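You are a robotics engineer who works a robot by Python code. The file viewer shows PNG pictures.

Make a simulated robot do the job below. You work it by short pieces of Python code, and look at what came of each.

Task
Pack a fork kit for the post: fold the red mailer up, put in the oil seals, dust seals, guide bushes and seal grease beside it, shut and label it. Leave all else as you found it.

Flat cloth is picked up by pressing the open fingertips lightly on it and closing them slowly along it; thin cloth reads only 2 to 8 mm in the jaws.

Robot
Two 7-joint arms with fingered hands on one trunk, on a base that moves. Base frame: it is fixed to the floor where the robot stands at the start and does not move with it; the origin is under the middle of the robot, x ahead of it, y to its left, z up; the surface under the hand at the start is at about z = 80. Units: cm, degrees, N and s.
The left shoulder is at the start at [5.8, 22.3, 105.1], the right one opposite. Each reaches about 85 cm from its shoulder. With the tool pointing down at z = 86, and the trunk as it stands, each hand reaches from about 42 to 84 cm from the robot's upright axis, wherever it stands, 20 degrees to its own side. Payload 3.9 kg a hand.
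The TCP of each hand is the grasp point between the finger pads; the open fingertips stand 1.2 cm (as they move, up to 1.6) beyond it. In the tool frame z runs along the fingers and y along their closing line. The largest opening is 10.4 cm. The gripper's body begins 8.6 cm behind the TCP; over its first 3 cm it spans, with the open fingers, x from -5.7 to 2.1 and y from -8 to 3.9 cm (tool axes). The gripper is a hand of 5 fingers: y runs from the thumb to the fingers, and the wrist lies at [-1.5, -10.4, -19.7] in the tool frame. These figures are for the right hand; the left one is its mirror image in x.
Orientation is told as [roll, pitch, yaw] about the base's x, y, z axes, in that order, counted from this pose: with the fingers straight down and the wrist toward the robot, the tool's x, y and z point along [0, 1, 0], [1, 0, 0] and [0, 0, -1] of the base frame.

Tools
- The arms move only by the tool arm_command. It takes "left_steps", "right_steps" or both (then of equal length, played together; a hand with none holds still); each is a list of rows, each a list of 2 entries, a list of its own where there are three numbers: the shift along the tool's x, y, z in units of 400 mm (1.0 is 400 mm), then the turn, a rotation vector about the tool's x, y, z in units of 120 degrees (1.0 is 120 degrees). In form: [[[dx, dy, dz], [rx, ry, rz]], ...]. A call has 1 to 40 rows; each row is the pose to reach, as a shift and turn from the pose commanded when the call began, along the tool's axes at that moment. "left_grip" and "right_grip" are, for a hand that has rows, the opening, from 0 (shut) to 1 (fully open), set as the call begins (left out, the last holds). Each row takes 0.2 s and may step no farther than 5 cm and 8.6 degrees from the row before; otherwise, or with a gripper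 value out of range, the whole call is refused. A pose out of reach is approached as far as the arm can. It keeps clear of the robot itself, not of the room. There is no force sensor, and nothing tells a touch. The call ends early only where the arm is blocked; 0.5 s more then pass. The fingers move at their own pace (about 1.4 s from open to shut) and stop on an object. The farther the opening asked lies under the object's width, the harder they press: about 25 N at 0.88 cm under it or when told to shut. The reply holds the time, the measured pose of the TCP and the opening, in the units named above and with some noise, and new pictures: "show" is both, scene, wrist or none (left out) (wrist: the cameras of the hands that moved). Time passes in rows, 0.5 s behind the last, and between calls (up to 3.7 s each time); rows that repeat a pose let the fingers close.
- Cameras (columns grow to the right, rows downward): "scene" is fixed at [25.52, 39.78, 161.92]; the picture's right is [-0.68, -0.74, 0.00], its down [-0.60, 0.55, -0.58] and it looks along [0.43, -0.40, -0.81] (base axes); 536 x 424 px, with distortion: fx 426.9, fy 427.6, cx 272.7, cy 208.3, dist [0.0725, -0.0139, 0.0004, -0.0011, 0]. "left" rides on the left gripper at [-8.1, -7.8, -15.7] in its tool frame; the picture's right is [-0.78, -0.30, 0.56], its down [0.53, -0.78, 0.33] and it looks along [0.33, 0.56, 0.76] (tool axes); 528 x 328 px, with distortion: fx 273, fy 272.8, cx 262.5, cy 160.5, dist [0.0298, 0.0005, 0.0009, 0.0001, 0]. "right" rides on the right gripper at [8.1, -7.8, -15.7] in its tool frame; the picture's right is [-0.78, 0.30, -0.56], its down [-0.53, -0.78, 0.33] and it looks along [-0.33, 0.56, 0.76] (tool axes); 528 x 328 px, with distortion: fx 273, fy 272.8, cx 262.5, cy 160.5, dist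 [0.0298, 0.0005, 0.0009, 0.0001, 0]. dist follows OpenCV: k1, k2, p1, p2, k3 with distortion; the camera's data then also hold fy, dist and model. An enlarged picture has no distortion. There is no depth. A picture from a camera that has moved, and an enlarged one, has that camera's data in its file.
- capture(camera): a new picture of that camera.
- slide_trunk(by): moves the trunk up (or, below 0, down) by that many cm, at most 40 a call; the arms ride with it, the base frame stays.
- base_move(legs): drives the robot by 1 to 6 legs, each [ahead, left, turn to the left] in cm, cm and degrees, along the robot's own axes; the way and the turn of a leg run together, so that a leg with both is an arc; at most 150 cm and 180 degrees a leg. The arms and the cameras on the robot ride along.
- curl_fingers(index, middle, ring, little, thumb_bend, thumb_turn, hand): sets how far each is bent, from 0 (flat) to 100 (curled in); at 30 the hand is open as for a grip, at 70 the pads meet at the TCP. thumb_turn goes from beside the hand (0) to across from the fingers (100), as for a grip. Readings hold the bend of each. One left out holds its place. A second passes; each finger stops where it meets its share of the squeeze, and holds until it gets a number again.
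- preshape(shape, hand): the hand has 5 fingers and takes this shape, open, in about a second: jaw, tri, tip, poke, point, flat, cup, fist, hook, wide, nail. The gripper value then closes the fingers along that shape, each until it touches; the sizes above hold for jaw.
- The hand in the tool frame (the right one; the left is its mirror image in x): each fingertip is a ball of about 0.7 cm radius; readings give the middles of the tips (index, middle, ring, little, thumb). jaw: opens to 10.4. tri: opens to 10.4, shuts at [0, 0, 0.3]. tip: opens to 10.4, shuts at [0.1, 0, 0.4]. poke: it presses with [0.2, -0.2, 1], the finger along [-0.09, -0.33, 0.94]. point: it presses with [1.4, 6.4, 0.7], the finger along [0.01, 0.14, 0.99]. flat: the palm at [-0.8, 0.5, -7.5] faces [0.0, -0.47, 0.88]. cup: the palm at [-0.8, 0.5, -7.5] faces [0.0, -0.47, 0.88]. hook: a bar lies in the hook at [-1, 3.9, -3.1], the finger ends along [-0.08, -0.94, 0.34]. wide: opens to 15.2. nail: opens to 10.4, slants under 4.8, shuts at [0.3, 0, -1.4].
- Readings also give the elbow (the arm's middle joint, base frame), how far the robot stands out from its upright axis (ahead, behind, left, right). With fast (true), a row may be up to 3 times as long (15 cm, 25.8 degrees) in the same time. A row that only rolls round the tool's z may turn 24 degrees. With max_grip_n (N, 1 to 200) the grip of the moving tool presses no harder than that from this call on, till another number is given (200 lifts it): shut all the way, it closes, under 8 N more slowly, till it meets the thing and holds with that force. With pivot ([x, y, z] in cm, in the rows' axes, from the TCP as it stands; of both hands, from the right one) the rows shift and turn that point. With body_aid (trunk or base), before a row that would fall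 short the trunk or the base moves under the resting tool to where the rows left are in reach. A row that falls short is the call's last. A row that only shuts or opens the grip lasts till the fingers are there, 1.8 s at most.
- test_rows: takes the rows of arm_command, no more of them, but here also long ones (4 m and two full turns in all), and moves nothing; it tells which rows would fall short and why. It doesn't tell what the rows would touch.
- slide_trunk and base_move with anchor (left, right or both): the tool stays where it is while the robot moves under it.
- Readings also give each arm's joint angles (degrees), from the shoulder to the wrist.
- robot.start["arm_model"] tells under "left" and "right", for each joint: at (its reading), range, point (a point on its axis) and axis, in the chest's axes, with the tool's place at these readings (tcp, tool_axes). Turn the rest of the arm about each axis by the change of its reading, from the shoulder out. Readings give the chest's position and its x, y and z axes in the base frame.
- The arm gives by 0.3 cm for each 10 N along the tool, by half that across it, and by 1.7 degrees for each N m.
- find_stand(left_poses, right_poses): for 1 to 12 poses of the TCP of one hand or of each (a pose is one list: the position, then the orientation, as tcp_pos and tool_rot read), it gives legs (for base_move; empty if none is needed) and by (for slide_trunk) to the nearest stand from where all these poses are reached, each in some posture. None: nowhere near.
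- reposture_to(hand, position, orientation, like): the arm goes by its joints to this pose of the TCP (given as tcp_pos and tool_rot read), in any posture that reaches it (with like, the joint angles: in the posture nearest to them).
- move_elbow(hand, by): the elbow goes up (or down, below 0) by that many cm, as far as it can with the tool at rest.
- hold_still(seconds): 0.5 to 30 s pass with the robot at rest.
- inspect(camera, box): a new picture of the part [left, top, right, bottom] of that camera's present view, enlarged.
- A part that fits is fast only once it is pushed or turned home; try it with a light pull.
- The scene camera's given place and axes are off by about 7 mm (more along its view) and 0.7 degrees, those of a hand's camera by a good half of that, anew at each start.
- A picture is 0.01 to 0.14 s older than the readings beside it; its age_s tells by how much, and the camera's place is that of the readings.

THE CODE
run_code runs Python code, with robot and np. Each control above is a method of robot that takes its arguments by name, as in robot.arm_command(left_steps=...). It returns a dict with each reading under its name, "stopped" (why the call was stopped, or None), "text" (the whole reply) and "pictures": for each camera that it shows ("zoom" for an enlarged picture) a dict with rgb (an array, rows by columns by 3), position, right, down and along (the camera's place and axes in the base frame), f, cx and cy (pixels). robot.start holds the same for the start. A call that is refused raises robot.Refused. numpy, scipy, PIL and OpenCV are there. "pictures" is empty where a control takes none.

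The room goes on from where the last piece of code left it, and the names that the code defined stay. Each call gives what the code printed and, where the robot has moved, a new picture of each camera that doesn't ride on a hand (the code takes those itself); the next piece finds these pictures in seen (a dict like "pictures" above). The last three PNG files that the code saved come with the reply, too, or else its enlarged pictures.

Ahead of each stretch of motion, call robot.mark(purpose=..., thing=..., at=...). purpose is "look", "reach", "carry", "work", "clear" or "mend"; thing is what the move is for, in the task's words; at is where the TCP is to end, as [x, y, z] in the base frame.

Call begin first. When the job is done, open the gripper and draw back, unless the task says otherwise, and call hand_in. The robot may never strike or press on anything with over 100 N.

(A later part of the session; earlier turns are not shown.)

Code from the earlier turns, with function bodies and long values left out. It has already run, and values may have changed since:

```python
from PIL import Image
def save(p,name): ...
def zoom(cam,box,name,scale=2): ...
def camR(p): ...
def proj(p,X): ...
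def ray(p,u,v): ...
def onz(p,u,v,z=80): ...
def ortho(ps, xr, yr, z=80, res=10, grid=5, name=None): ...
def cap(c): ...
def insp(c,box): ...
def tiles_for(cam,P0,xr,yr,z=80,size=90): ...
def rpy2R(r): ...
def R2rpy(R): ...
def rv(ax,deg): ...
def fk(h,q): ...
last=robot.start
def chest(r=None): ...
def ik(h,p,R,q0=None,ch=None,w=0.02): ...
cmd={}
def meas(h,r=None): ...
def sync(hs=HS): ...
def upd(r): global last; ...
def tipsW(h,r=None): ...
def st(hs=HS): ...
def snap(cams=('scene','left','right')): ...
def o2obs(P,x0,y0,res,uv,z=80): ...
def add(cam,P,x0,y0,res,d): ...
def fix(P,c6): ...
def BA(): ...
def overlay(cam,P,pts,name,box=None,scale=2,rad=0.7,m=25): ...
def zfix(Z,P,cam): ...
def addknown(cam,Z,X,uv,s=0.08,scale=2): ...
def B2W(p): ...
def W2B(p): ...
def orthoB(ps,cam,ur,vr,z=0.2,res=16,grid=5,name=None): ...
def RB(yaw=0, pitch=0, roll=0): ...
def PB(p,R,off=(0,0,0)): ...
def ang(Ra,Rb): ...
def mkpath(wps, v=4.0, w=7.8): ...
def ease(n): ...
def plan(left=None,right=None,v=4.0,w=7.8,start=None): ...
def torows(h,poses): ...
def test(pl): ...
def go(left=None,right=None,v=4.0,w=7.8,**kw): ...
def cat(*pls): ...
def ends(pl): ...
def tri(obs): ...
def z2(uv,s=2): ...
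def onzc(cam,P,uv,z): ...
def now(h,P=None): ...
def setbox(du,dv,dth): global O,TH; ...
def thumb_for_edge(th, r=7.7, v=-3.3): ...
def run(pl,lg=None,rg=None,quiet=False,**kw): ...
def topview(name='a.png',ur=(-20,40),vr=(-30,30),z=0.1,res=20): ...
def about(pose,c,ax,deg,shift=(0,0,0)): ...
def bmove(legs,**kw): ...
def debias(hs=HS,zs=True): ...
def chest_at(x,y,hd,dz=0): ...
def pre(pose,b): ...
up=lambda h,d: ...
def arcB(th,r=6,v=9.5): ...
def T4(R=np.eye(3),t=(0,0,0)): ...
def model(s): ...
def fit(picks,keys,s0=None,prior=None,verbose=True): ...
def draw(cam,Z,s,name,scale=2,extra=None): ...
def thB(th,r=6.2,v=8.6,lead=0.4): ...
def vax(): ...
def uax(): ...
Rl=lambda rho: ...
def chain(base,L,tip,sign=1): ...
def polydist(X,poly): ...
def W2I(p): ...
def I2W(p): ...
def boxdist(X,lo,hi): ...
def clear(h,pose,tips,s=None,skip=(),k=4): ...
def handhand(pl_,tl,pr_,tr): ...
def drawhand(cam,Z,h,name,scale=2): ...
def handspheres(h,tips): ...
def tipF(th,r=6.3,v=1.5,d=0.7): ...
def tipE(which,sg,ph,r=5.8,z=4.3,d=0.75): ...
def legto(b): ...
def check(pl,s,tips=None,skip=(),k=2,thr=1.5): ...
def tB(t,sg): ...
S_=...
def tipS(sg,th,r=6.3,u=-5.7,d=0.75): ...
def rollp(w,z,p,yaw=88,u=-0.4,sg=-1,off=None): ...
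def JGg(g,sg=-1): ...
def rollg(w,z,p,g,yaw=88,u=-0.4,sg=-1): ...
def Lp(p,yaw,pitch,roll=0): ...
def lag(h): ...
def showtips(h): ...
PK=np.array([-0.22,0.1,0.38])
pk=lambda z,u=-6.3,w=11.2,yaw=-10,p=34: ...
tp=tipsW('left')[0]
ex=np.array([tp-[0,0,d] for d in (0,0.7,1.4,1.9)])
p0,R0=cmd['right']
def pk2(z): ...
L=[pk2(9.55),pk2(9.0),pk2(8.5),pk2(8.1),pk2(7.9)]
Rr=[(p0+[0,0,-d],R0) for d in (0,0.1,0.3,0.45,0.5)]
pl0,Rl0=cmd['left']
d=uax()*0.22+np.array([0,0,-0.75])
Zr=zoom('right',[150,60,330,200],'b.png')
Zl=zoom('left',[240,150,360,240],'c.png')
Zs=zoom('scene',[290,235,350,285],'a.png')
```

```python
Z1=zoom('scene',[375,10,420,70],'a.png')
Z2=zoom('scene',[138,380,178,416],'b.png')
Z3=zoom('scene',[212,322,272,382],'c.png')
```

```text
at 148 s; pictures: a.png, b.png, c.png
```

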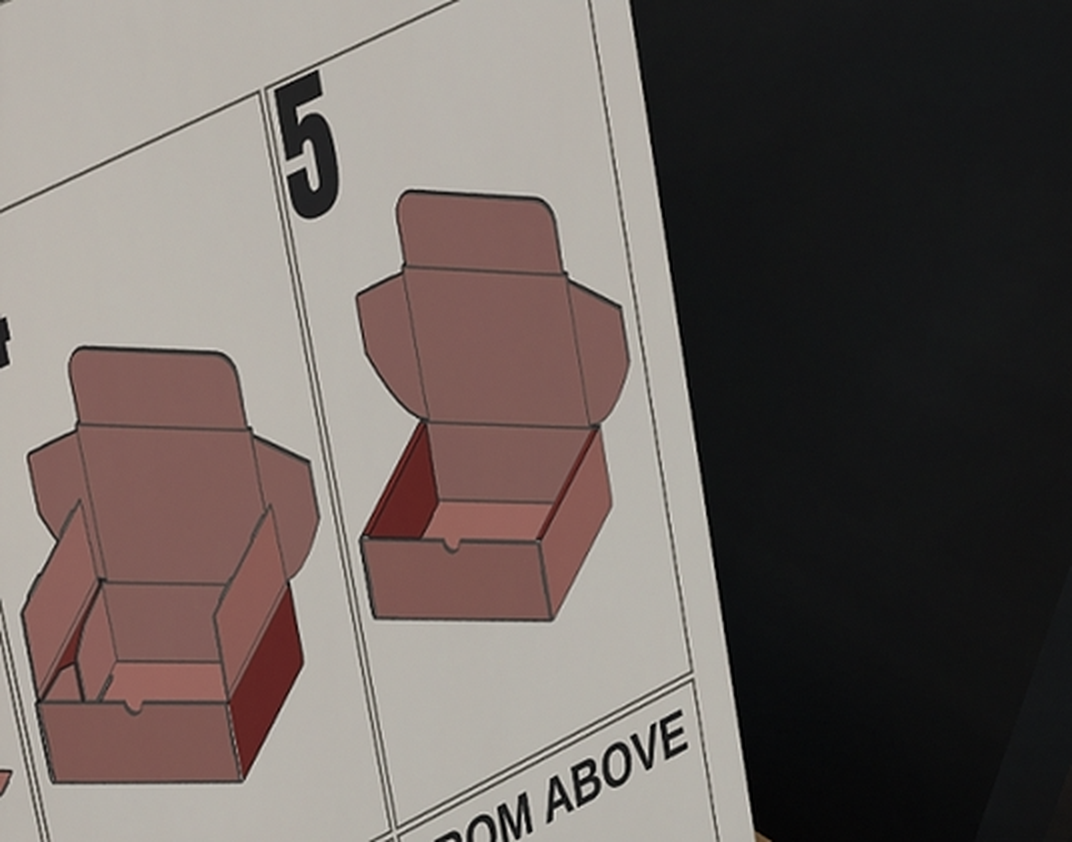

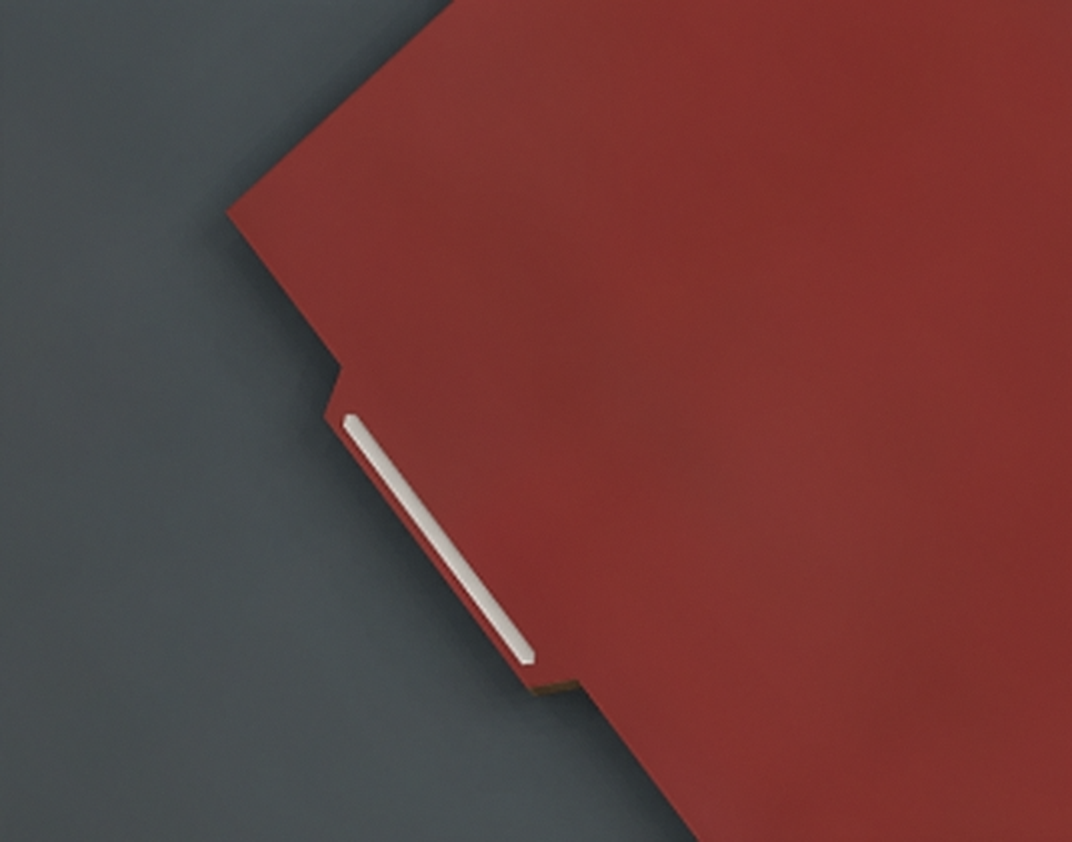

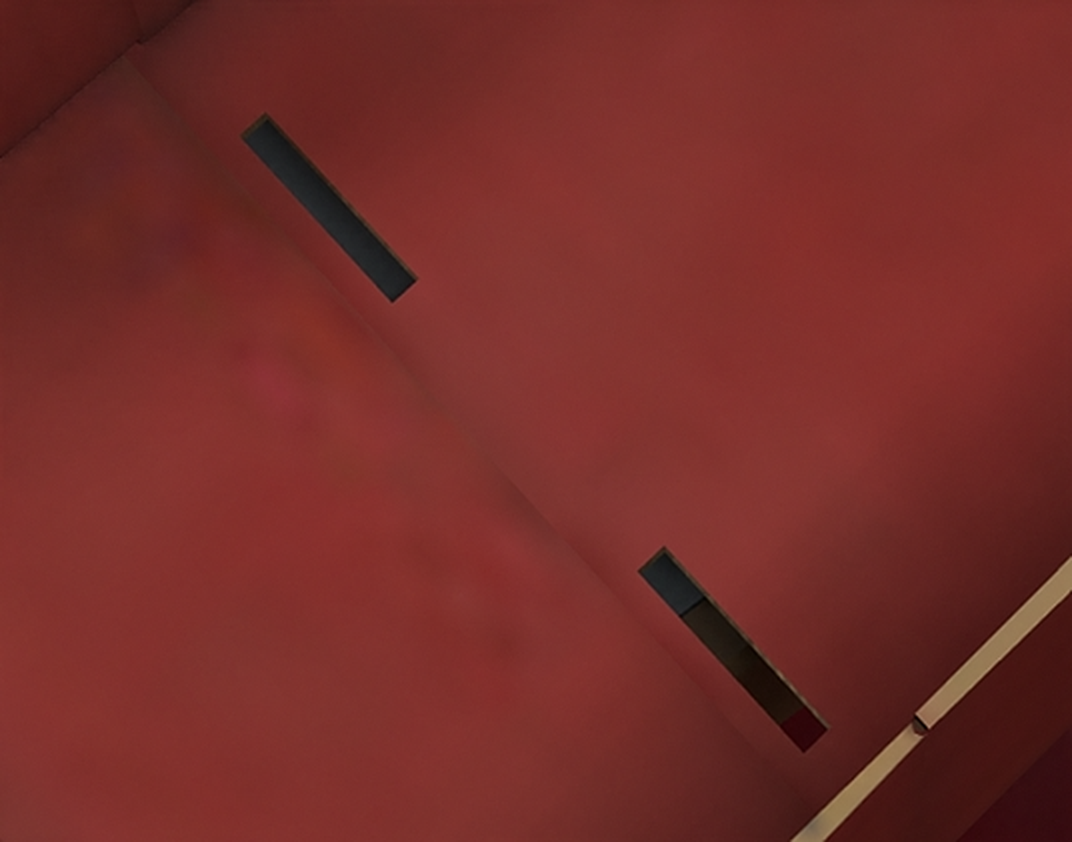

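```python
Zl=zoom('left',[275,190,325,230],'a.png')
Zr=zoom('right',[205,105,255,140],'b.png')
Zl2=zoom('left',[270,180,440,328],'c.png')
```

```text
at 148 s; pictures: a.png, b.png, c.png
```

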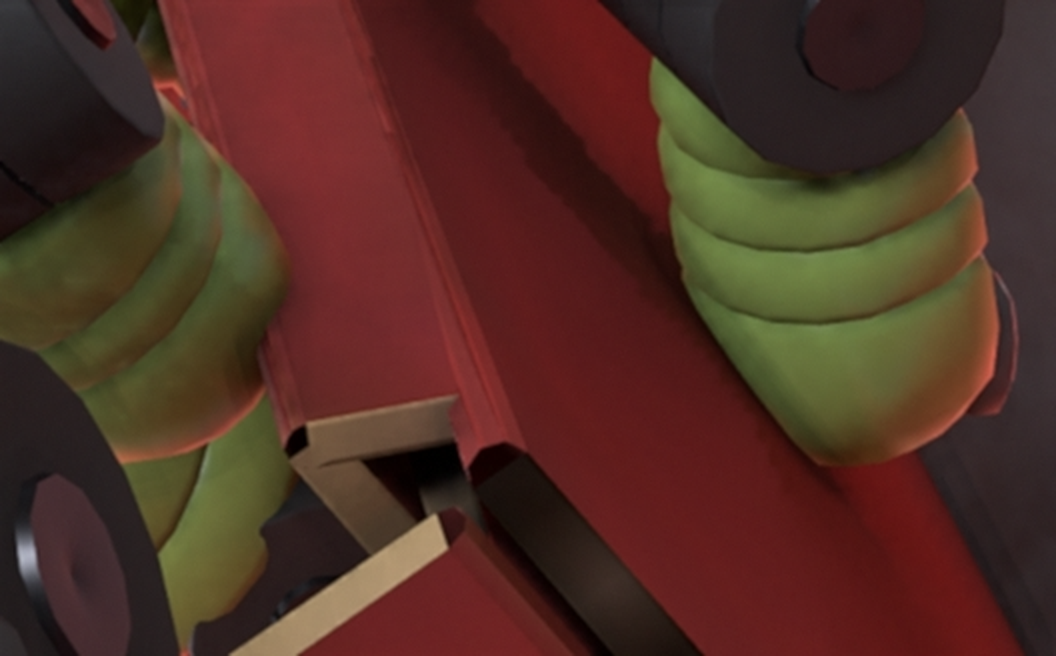

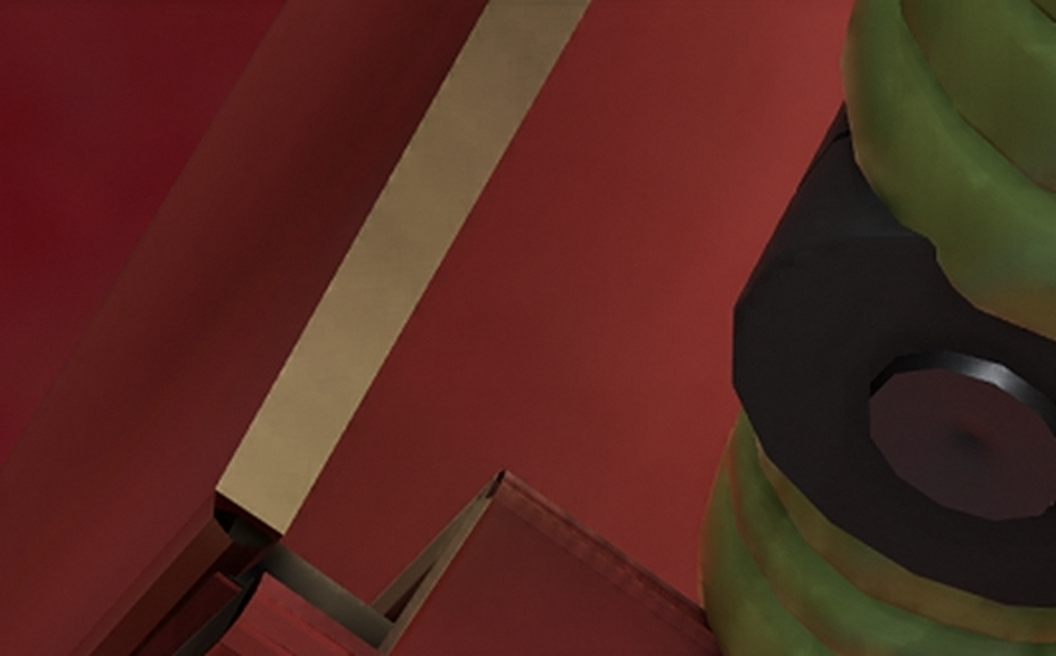

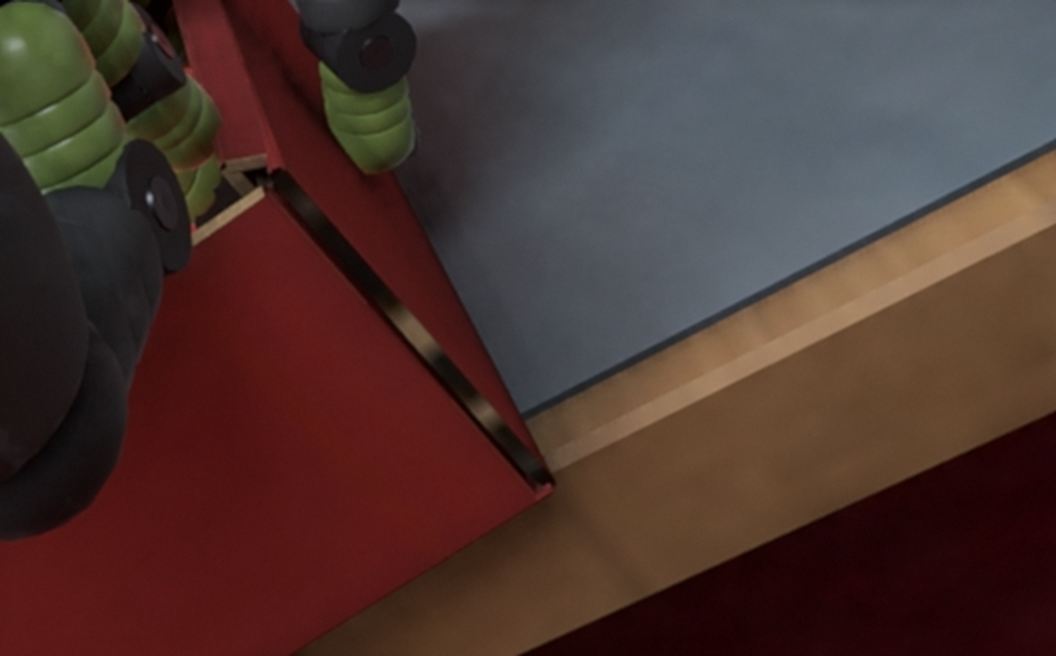

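```python
Zl0=zoom('left',[275,190,325,230],'t.png'); Zr0=zoom('right',[205,112,255,147],'a.png')
r=upd(robot.hold_still(seconds=6))
st()
Zl1=zoom('left',[275,190,325,230],'c.png'); Zr1=zoom('right',[205,112,255,147],'b.png')
for n,Z in (('a.png',Zr0),('b.png',Zr1),('c.png',Zl1)):
    Image.fromarray(np.asarray(Z['rgb']).astype('uint8')).resize((1056,656),Image.LANCZOS).save(n)
```

```text
left [41.99  4.17 88.57] [ -0.5 -35.4  -9. ] err [-0.35 -0.17  1.16] open 0.03 q [ 61.   0. -63. 101. -15. -85.  60.]
right [46.55  3.1  83.83] [ 0.  -0.2 92.2] err [-0.09 -0.01  0.18] open 1.02 q [ 97.  24. -88.  52. 123. -75. -71.]
at 154 s; pictures: scene, a.png, b.png, c.png
```

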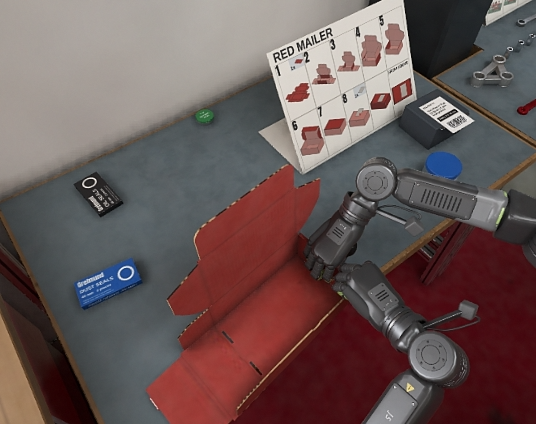

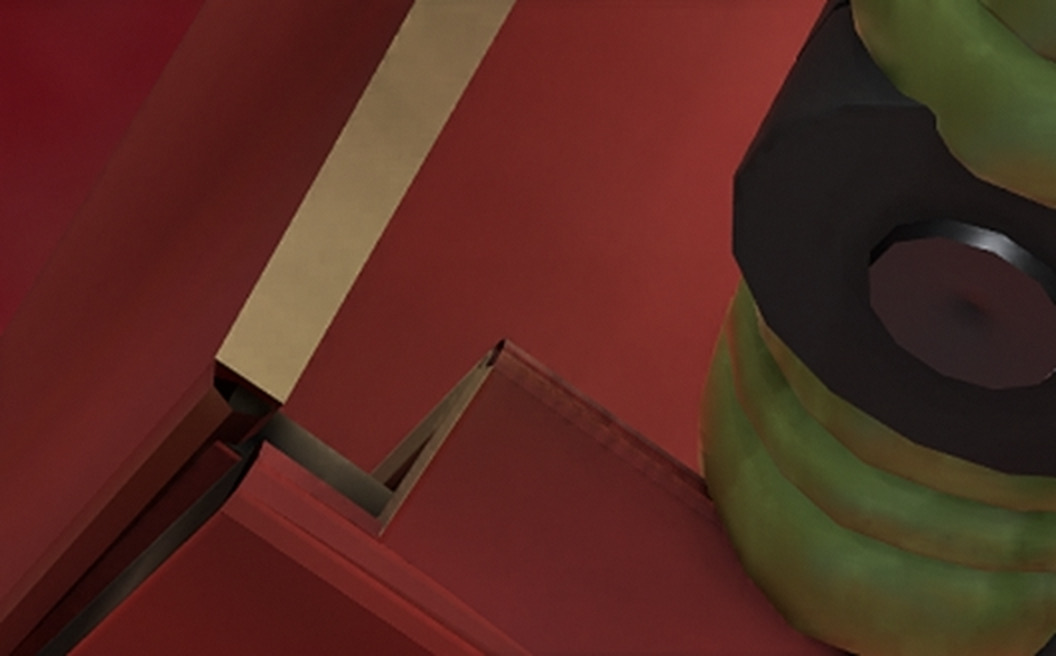

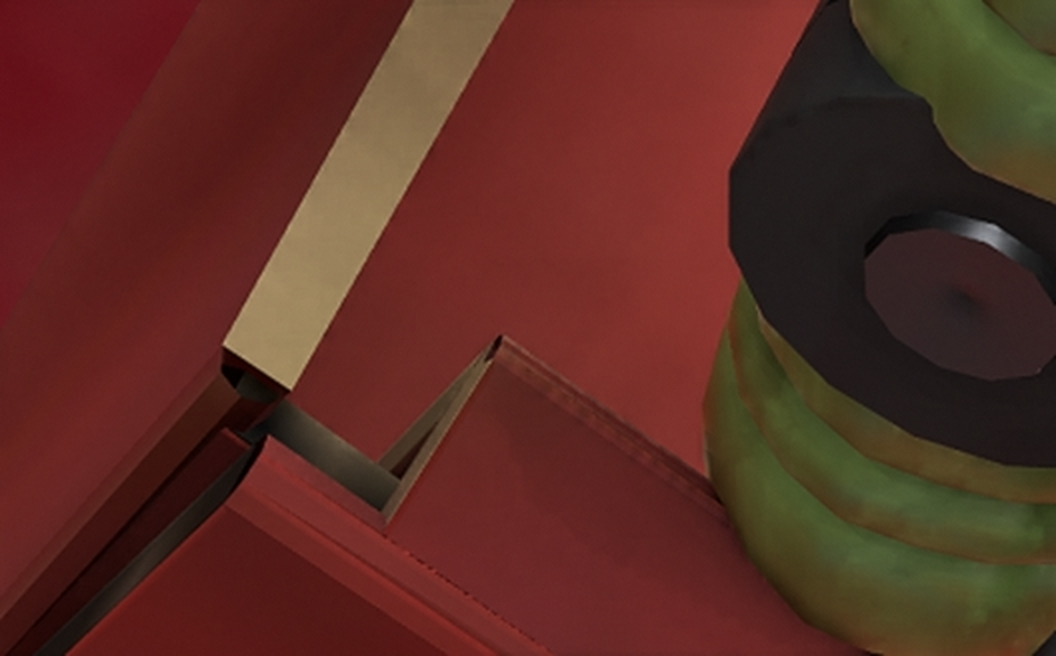

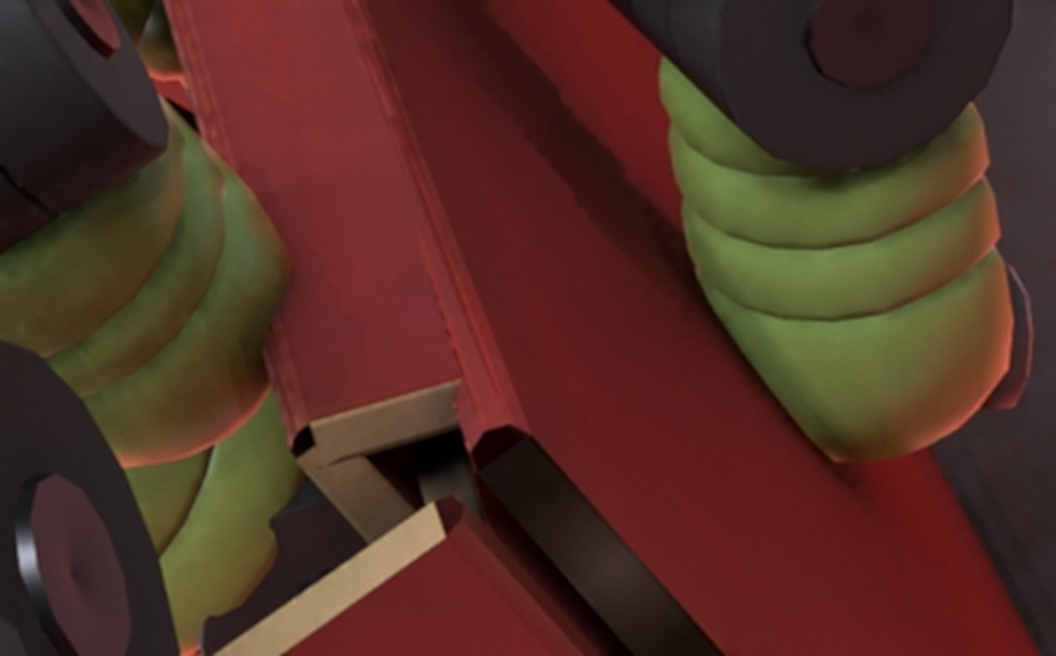

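```python
pl0,Rl0=cmd['left']
d=uax()*0.1+np.array([0,0,-0.3])
r=run({'left':[(pl0+d,Rl0)]})
r=upd(robot.hold_still(seconds=8))
st()
Zl1=zoom('left',[275,190,325,230],'c.png'); Zr1=zoom('right',[205,112,255,147],'b.png'); Zs=zoom('scene',[296,250,326,274],'a.png')
```

```text
left [42.02  4.12 88.57] [ -0.6 -35.4  -9.1] err [-0.42 -0.22  1.46] open 0.03 q [ 61.   0. -63. 101. -15. -85.  60.]
left [42.22  4.21 87.38] [  0.2 -34.2  -9.3] err [-0.22 -0.13  0.27] open 0.03 q [ 61.   0. -64. 100. -15. -85.  60.]
right [46.64  3.19 83.82] [ 0.  -0.3 92.2] err [-0.    0.08  0.17] open 0.97 q [ 97.  25. -88.  53. 123. -75. -71.]
at 163 s; pictures: scene, c.png, b.png, a.png
```

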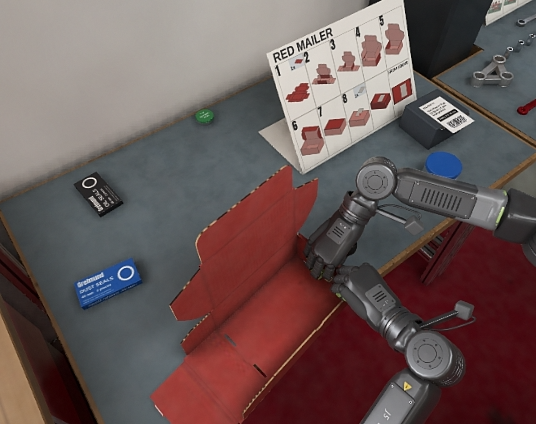

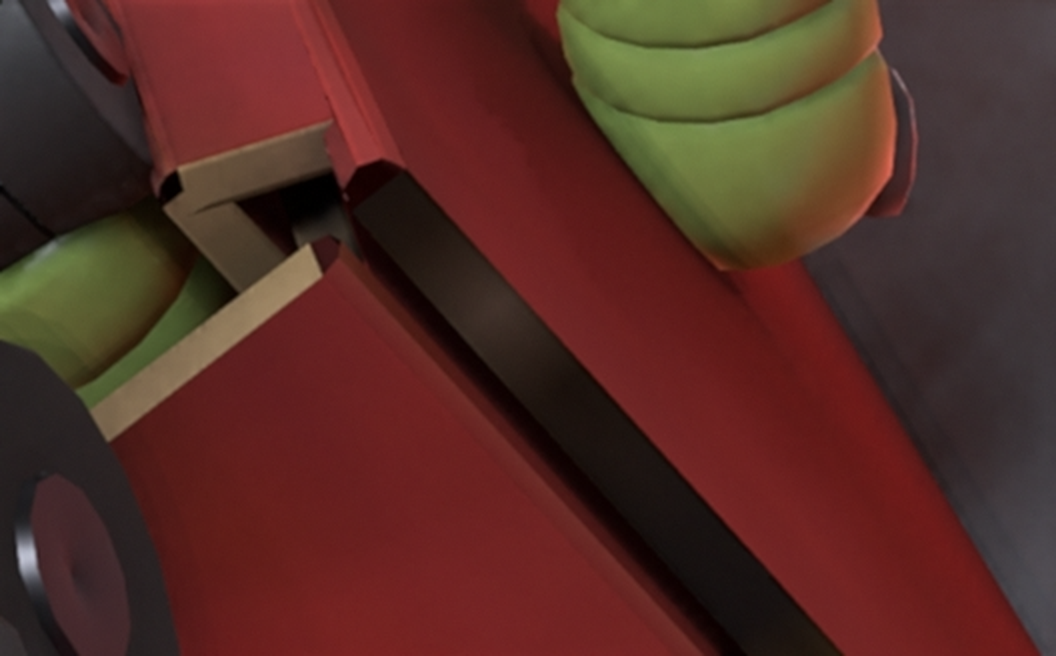

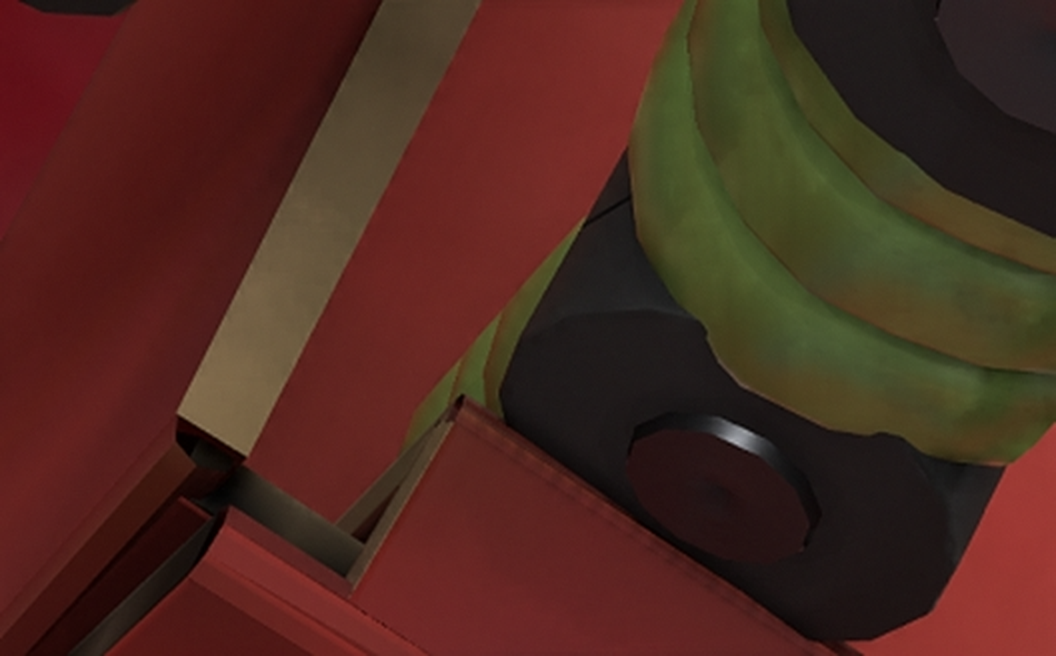

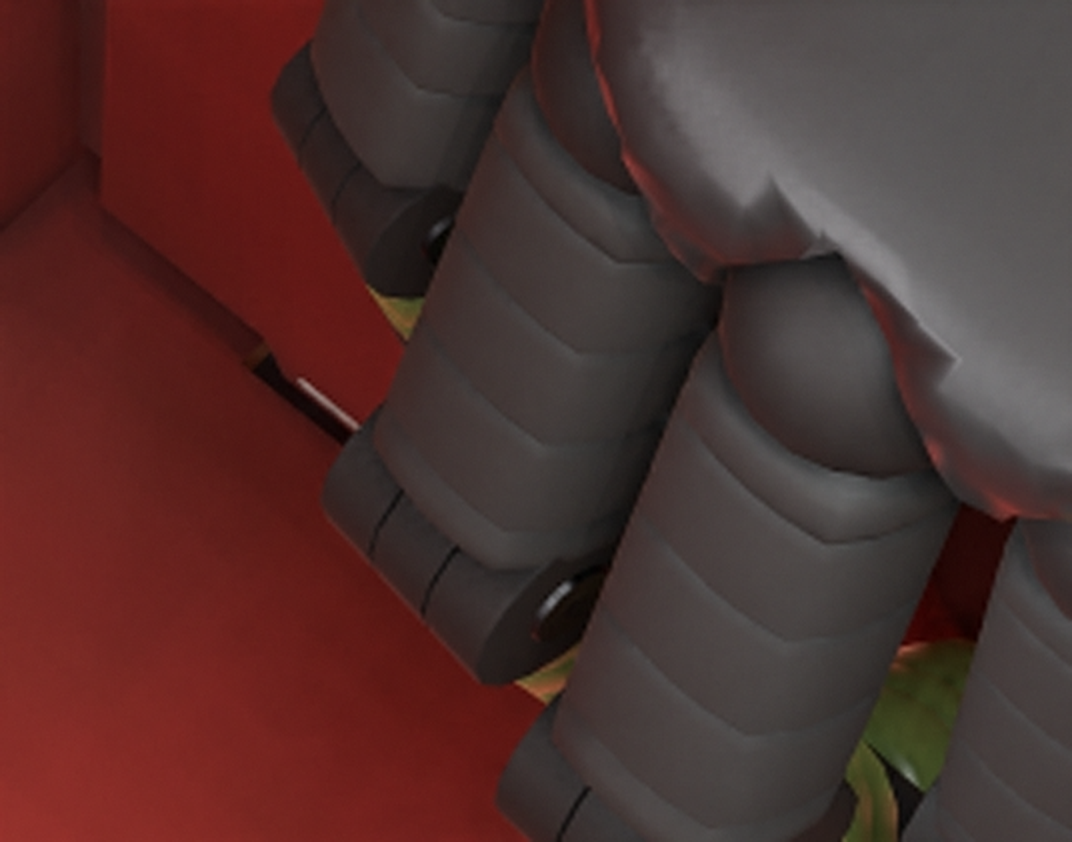

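```python
def T3(obs):
    x=tri(obs); return x[0] if isinstance(x,tuple) else x
h2=T3([('right',Zr1,z2((458,412))),('left',Zl1,z2((178,195)))]); h1=T3([('right',Zr1,z2((212,535))),('left',Zl1,z2((385,185)))])
print(W2B(h2),W2B(h1)); showtips('left'); showtips('right')
Zs2=zoom('scene',[140,140,400,424],'a.png')
Zr=zoom('right',[100,60,420,328],'b.png')
Zl=zoom('left',[240,120,440,320],'c.png')
```

```text
[ -7.16 -11.86   8.13] [ -7.56 -12.55   7.88]
[[-6.3, -11.25, 7.01], [-8.69, -9.63, 11.08], [-9.21, -7.75, 11.64], [-9.35, -6.52, 12.09], [-8.56, -11.18, 10.59]] open 0.03
[[-2.21, -11.08, 3.39], [-0.44, -10.98, 3.64], [1.19, -10.88, 3.94], [2.66, -10.74, 5.17], [-1.57, -13.04, 3.71]] open 0.97
at 163 s; pictures: a.png, b.png, c.png
```

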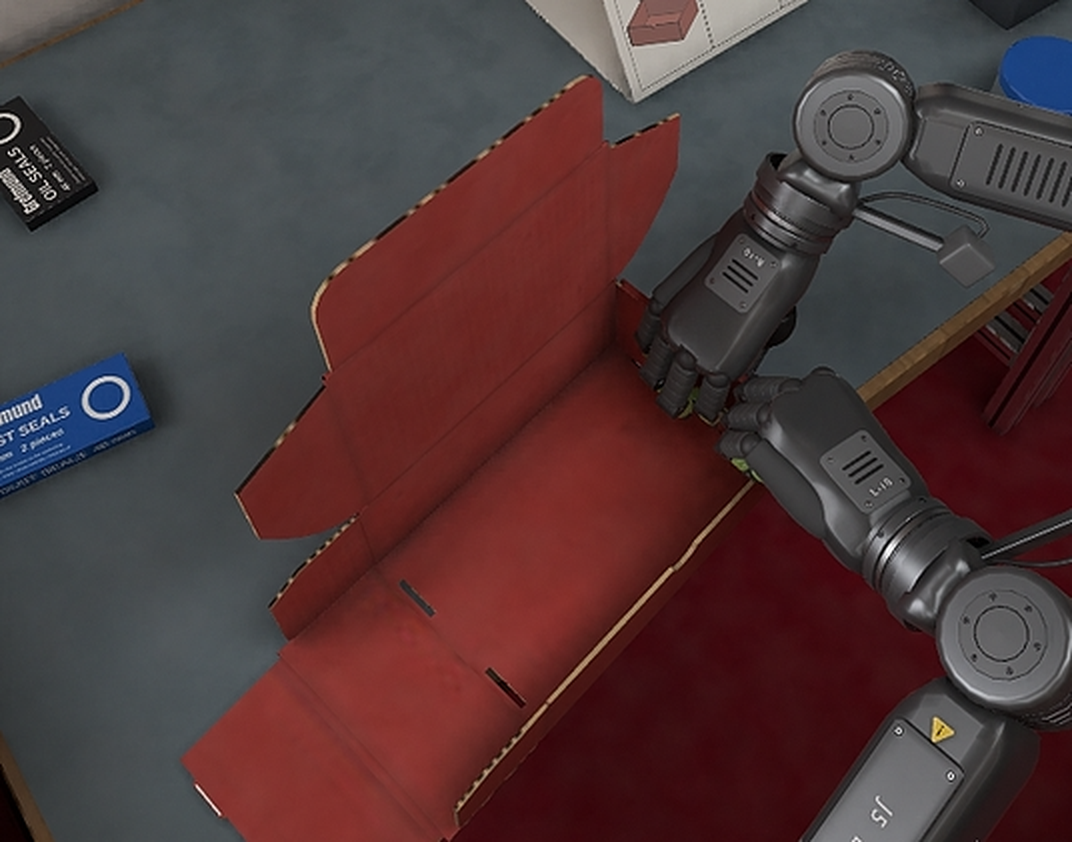

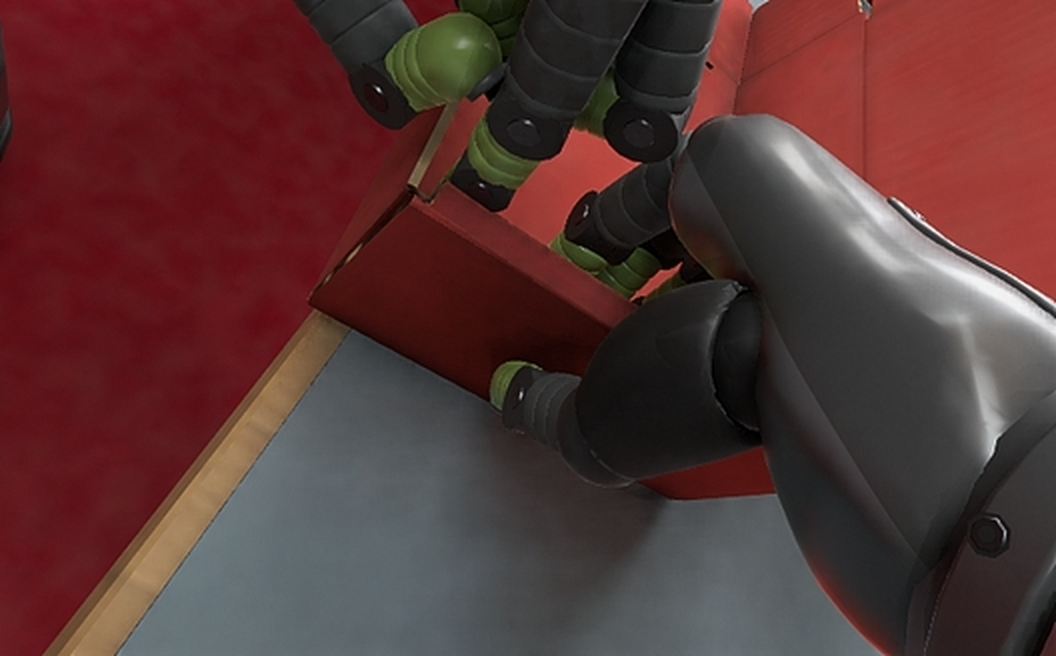

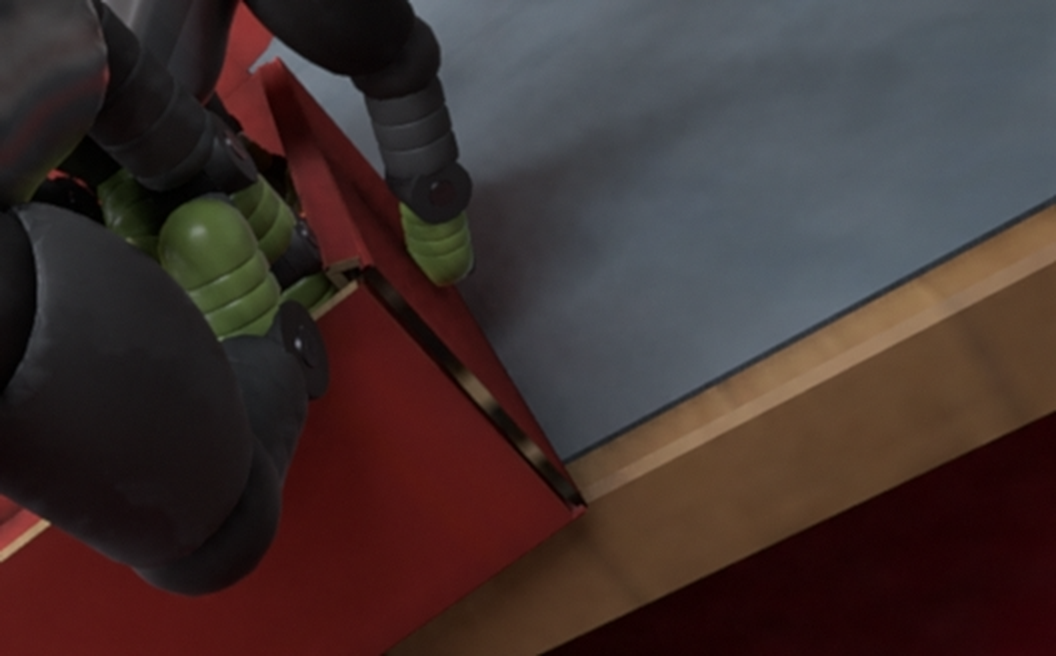

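```python
def pk3(u,w,z): return PB([u,-w,z],RB(-10,34),PK)
print(lag('left'))
robot.mark(purpose='mend',thing='red mailer: set the fingertip back on the top strip',at=pk3(-6.0,11.8,9.2)[0].round(1).tolist())
r=run({'left':[pk3(-5.9,11.0,7.9),pk3(-6.0,11.1,9.0),pk3(-6.0,11.55,9.3),pk3(-6.0,11.75,9.15)]})
showtips('left'); showtips('right')
Zl1=zoom('left',[270,175,330,230],'c.png'); Zr1=zoom('right',[200,105,270,150],'b.png')
```

```text
[-0.22 -0.13  0.27]
left [41.77  3.52 89.72] [  0.1 -34.2  -9.4] err [-0.17 -0.21  0.31] open 0.03 q [ 62.  -2. -62. 101. -14. -87.  58.]
[[-6.29, -11.96, 9.42], [-9.15, -10.3, 13.42], [-9.67, -8.41, 13.98], [-9.81, -7.18, 14.43], [-9.02, -11.85, 12.93]] open 0.03
[[-2.23, -11.05, 3.39], [-0.46, -10.95, 3.64], [1.19, -10.86, 3.95], [2.64, -10.71, 5.17], [-1.59, -13.01, 3.71]] open 0.97
at 164 s; pictures: scene, c.png, b.png
```

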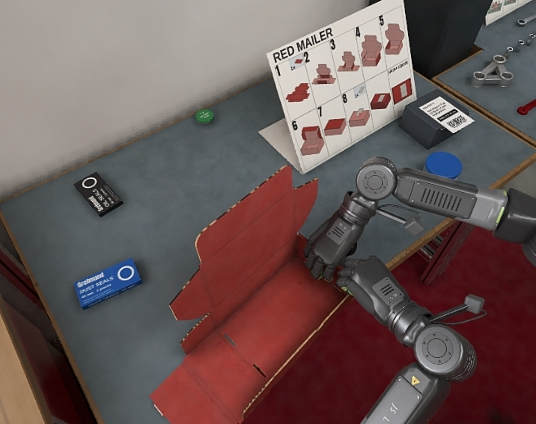

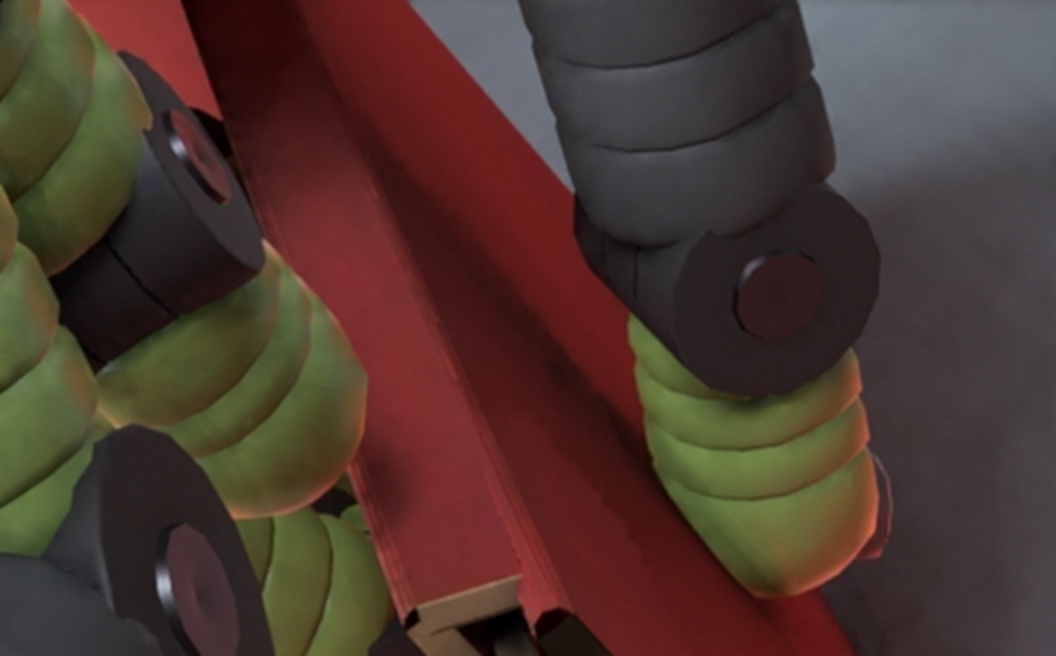

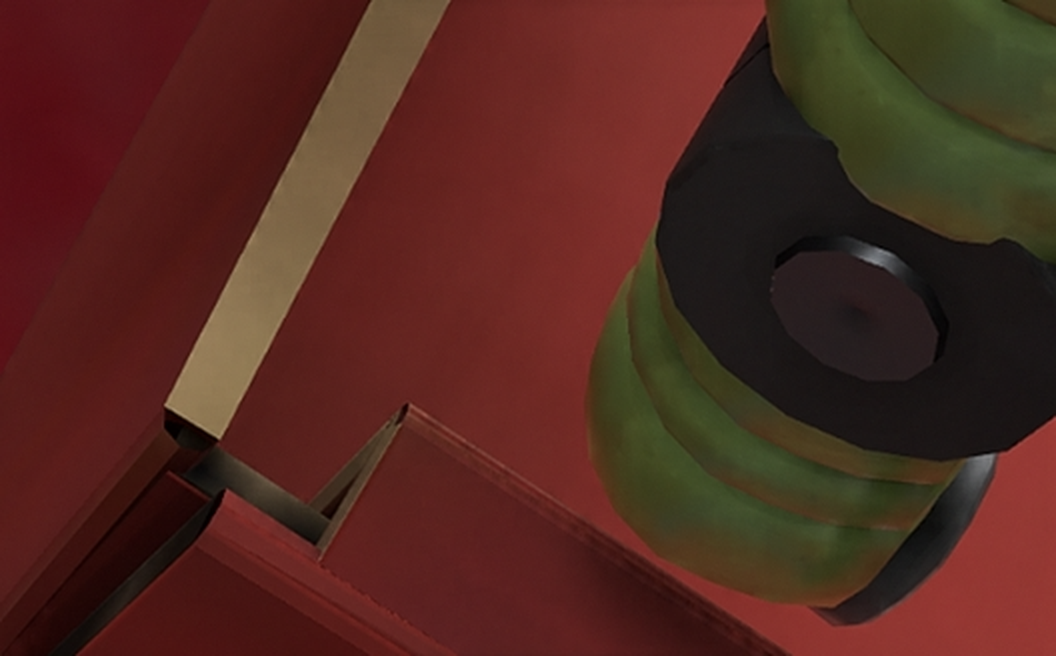

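```python
h2=T3([('right',Zr1,z2((404,414))),('left',Zl1,z2((413,628)))]); h1=T3([('right',Zr1,z2((205,513))),('left',Zl1,z2((555,628)))])
tp=T3([('right',Zr1,z2((738,465))),('left',Zl1,z2((250,400)))])
print(W2B(h2),W2B(h1),W2B(tp),W2B(tipsW('left')[0]))
t0=tipsW('left')[0]
ex=np.array([t0-[0,0,d] for d in (0,0.7,1.15)])
draw('left',Zl1,dict(S_,dz=-50),'c.png',extra=ex); draw('right',Zr1,dict(S_,dz=-50),'b.png',extra=ex)
```

```text
[ -7.18 -11.83   8.14] [ -7.6  -12.53   7.89] [ -6.23 -11.86   9.27] [ -6.29 -11.96   9.42]
at 164 s; pictures: c.png, b.png
```

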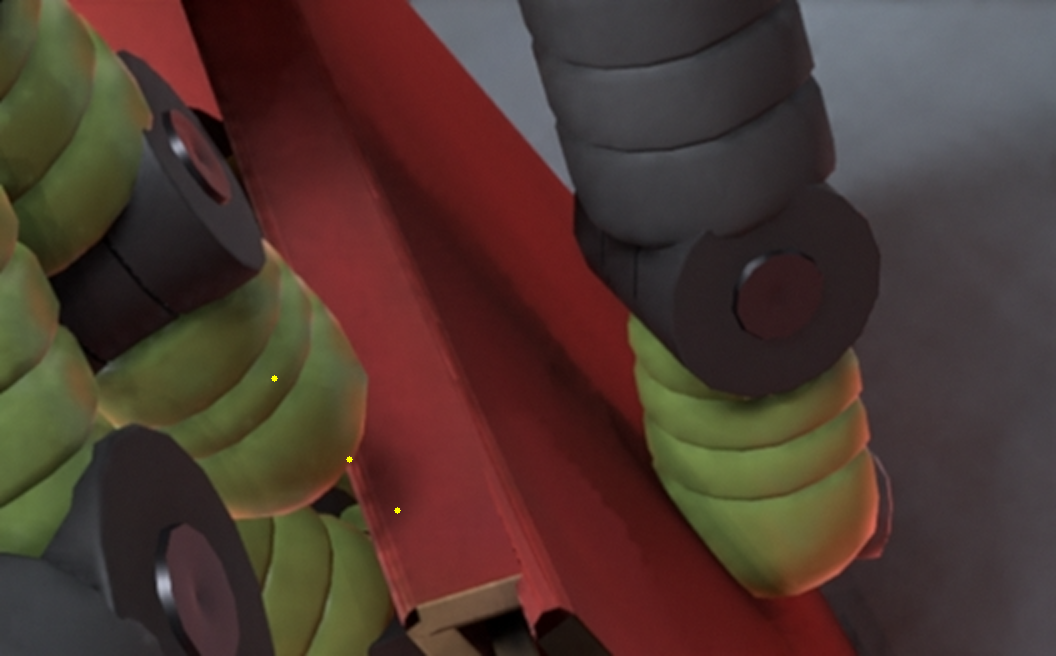

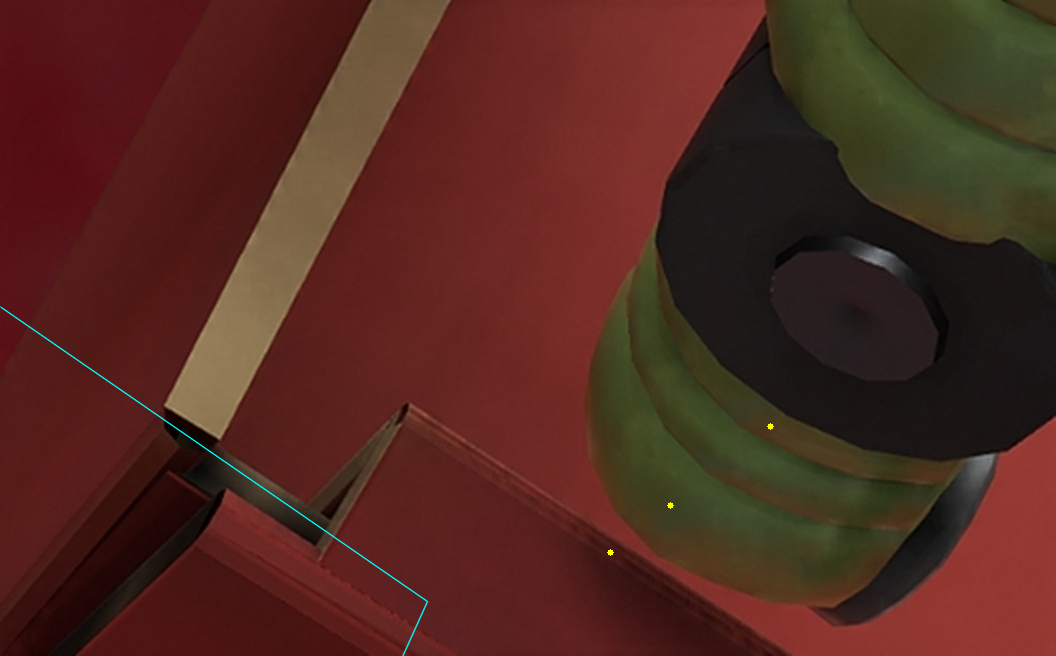

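```python
pl0,Rl0=cmd['left']
d0=-vax()*0.1+np.array([0,0,-0.5]); d1=d0+uax()*0.45+np.array([0,0,-1.35])
robot.mark(purpose='work',thing='red mailer: press the right wall home into its slots',at=(pl0+d0).round(1).tolist())
r=run({'left':[(pl0+d0,Rl0),(pl0+d0*0.5+d1*0.5,Rl0),(pl0+d1,Rl0)]})
showtips('left')
r=upd(robot.hold_still(seconds=5)); st(); showtips('left')
Zl1=zoom('left',[270,175,330,230],'c.png'); Zr1=zoom('right',[200,105,270,150],'b.png'); Zs=zoom('scene',[296,250,326,274],'a.png')
```

```text
left [41.95  3.36 88.83] [ -0.2 -35.1  -9.3] err [-0.44 -0.28  1.27] open 0.03 q [ 62.  -1. -64. 100. -14. -85.  60.]
[[-6.28, -12.05, 8.5], [-9.03, -10.43, 12.48], [-9.55, -8.54, 13.01], [-9.69, -7.31, 13.46], [-8.89, -11.99, 12.0]] open 0.03
left [41.87  3.46 88.72] [ -0.1 -35.   -9.5] err [-0.52 -0.18  1.16] open 0.03 q [ 62.  -1. -64. 100. -14. -85.  60.]
right [46.6   3.2  83.81] [ 0.  -0.2 92.2] err [-0.04  0.09  0.16] open 0.82 q [ 97.  24. -88.  52. 123. -75. -71.]
[[-5.96, -12.0, 8.55], [-9.1, -10.33, 12.38], [-9.61, -8.44, 12.91], [-9.75, -7.21, 13.36], [-8.97, -11.88, 11.89]] open 0.03
at 171 s; pictures: scene, c.png, b.png, a.png
```

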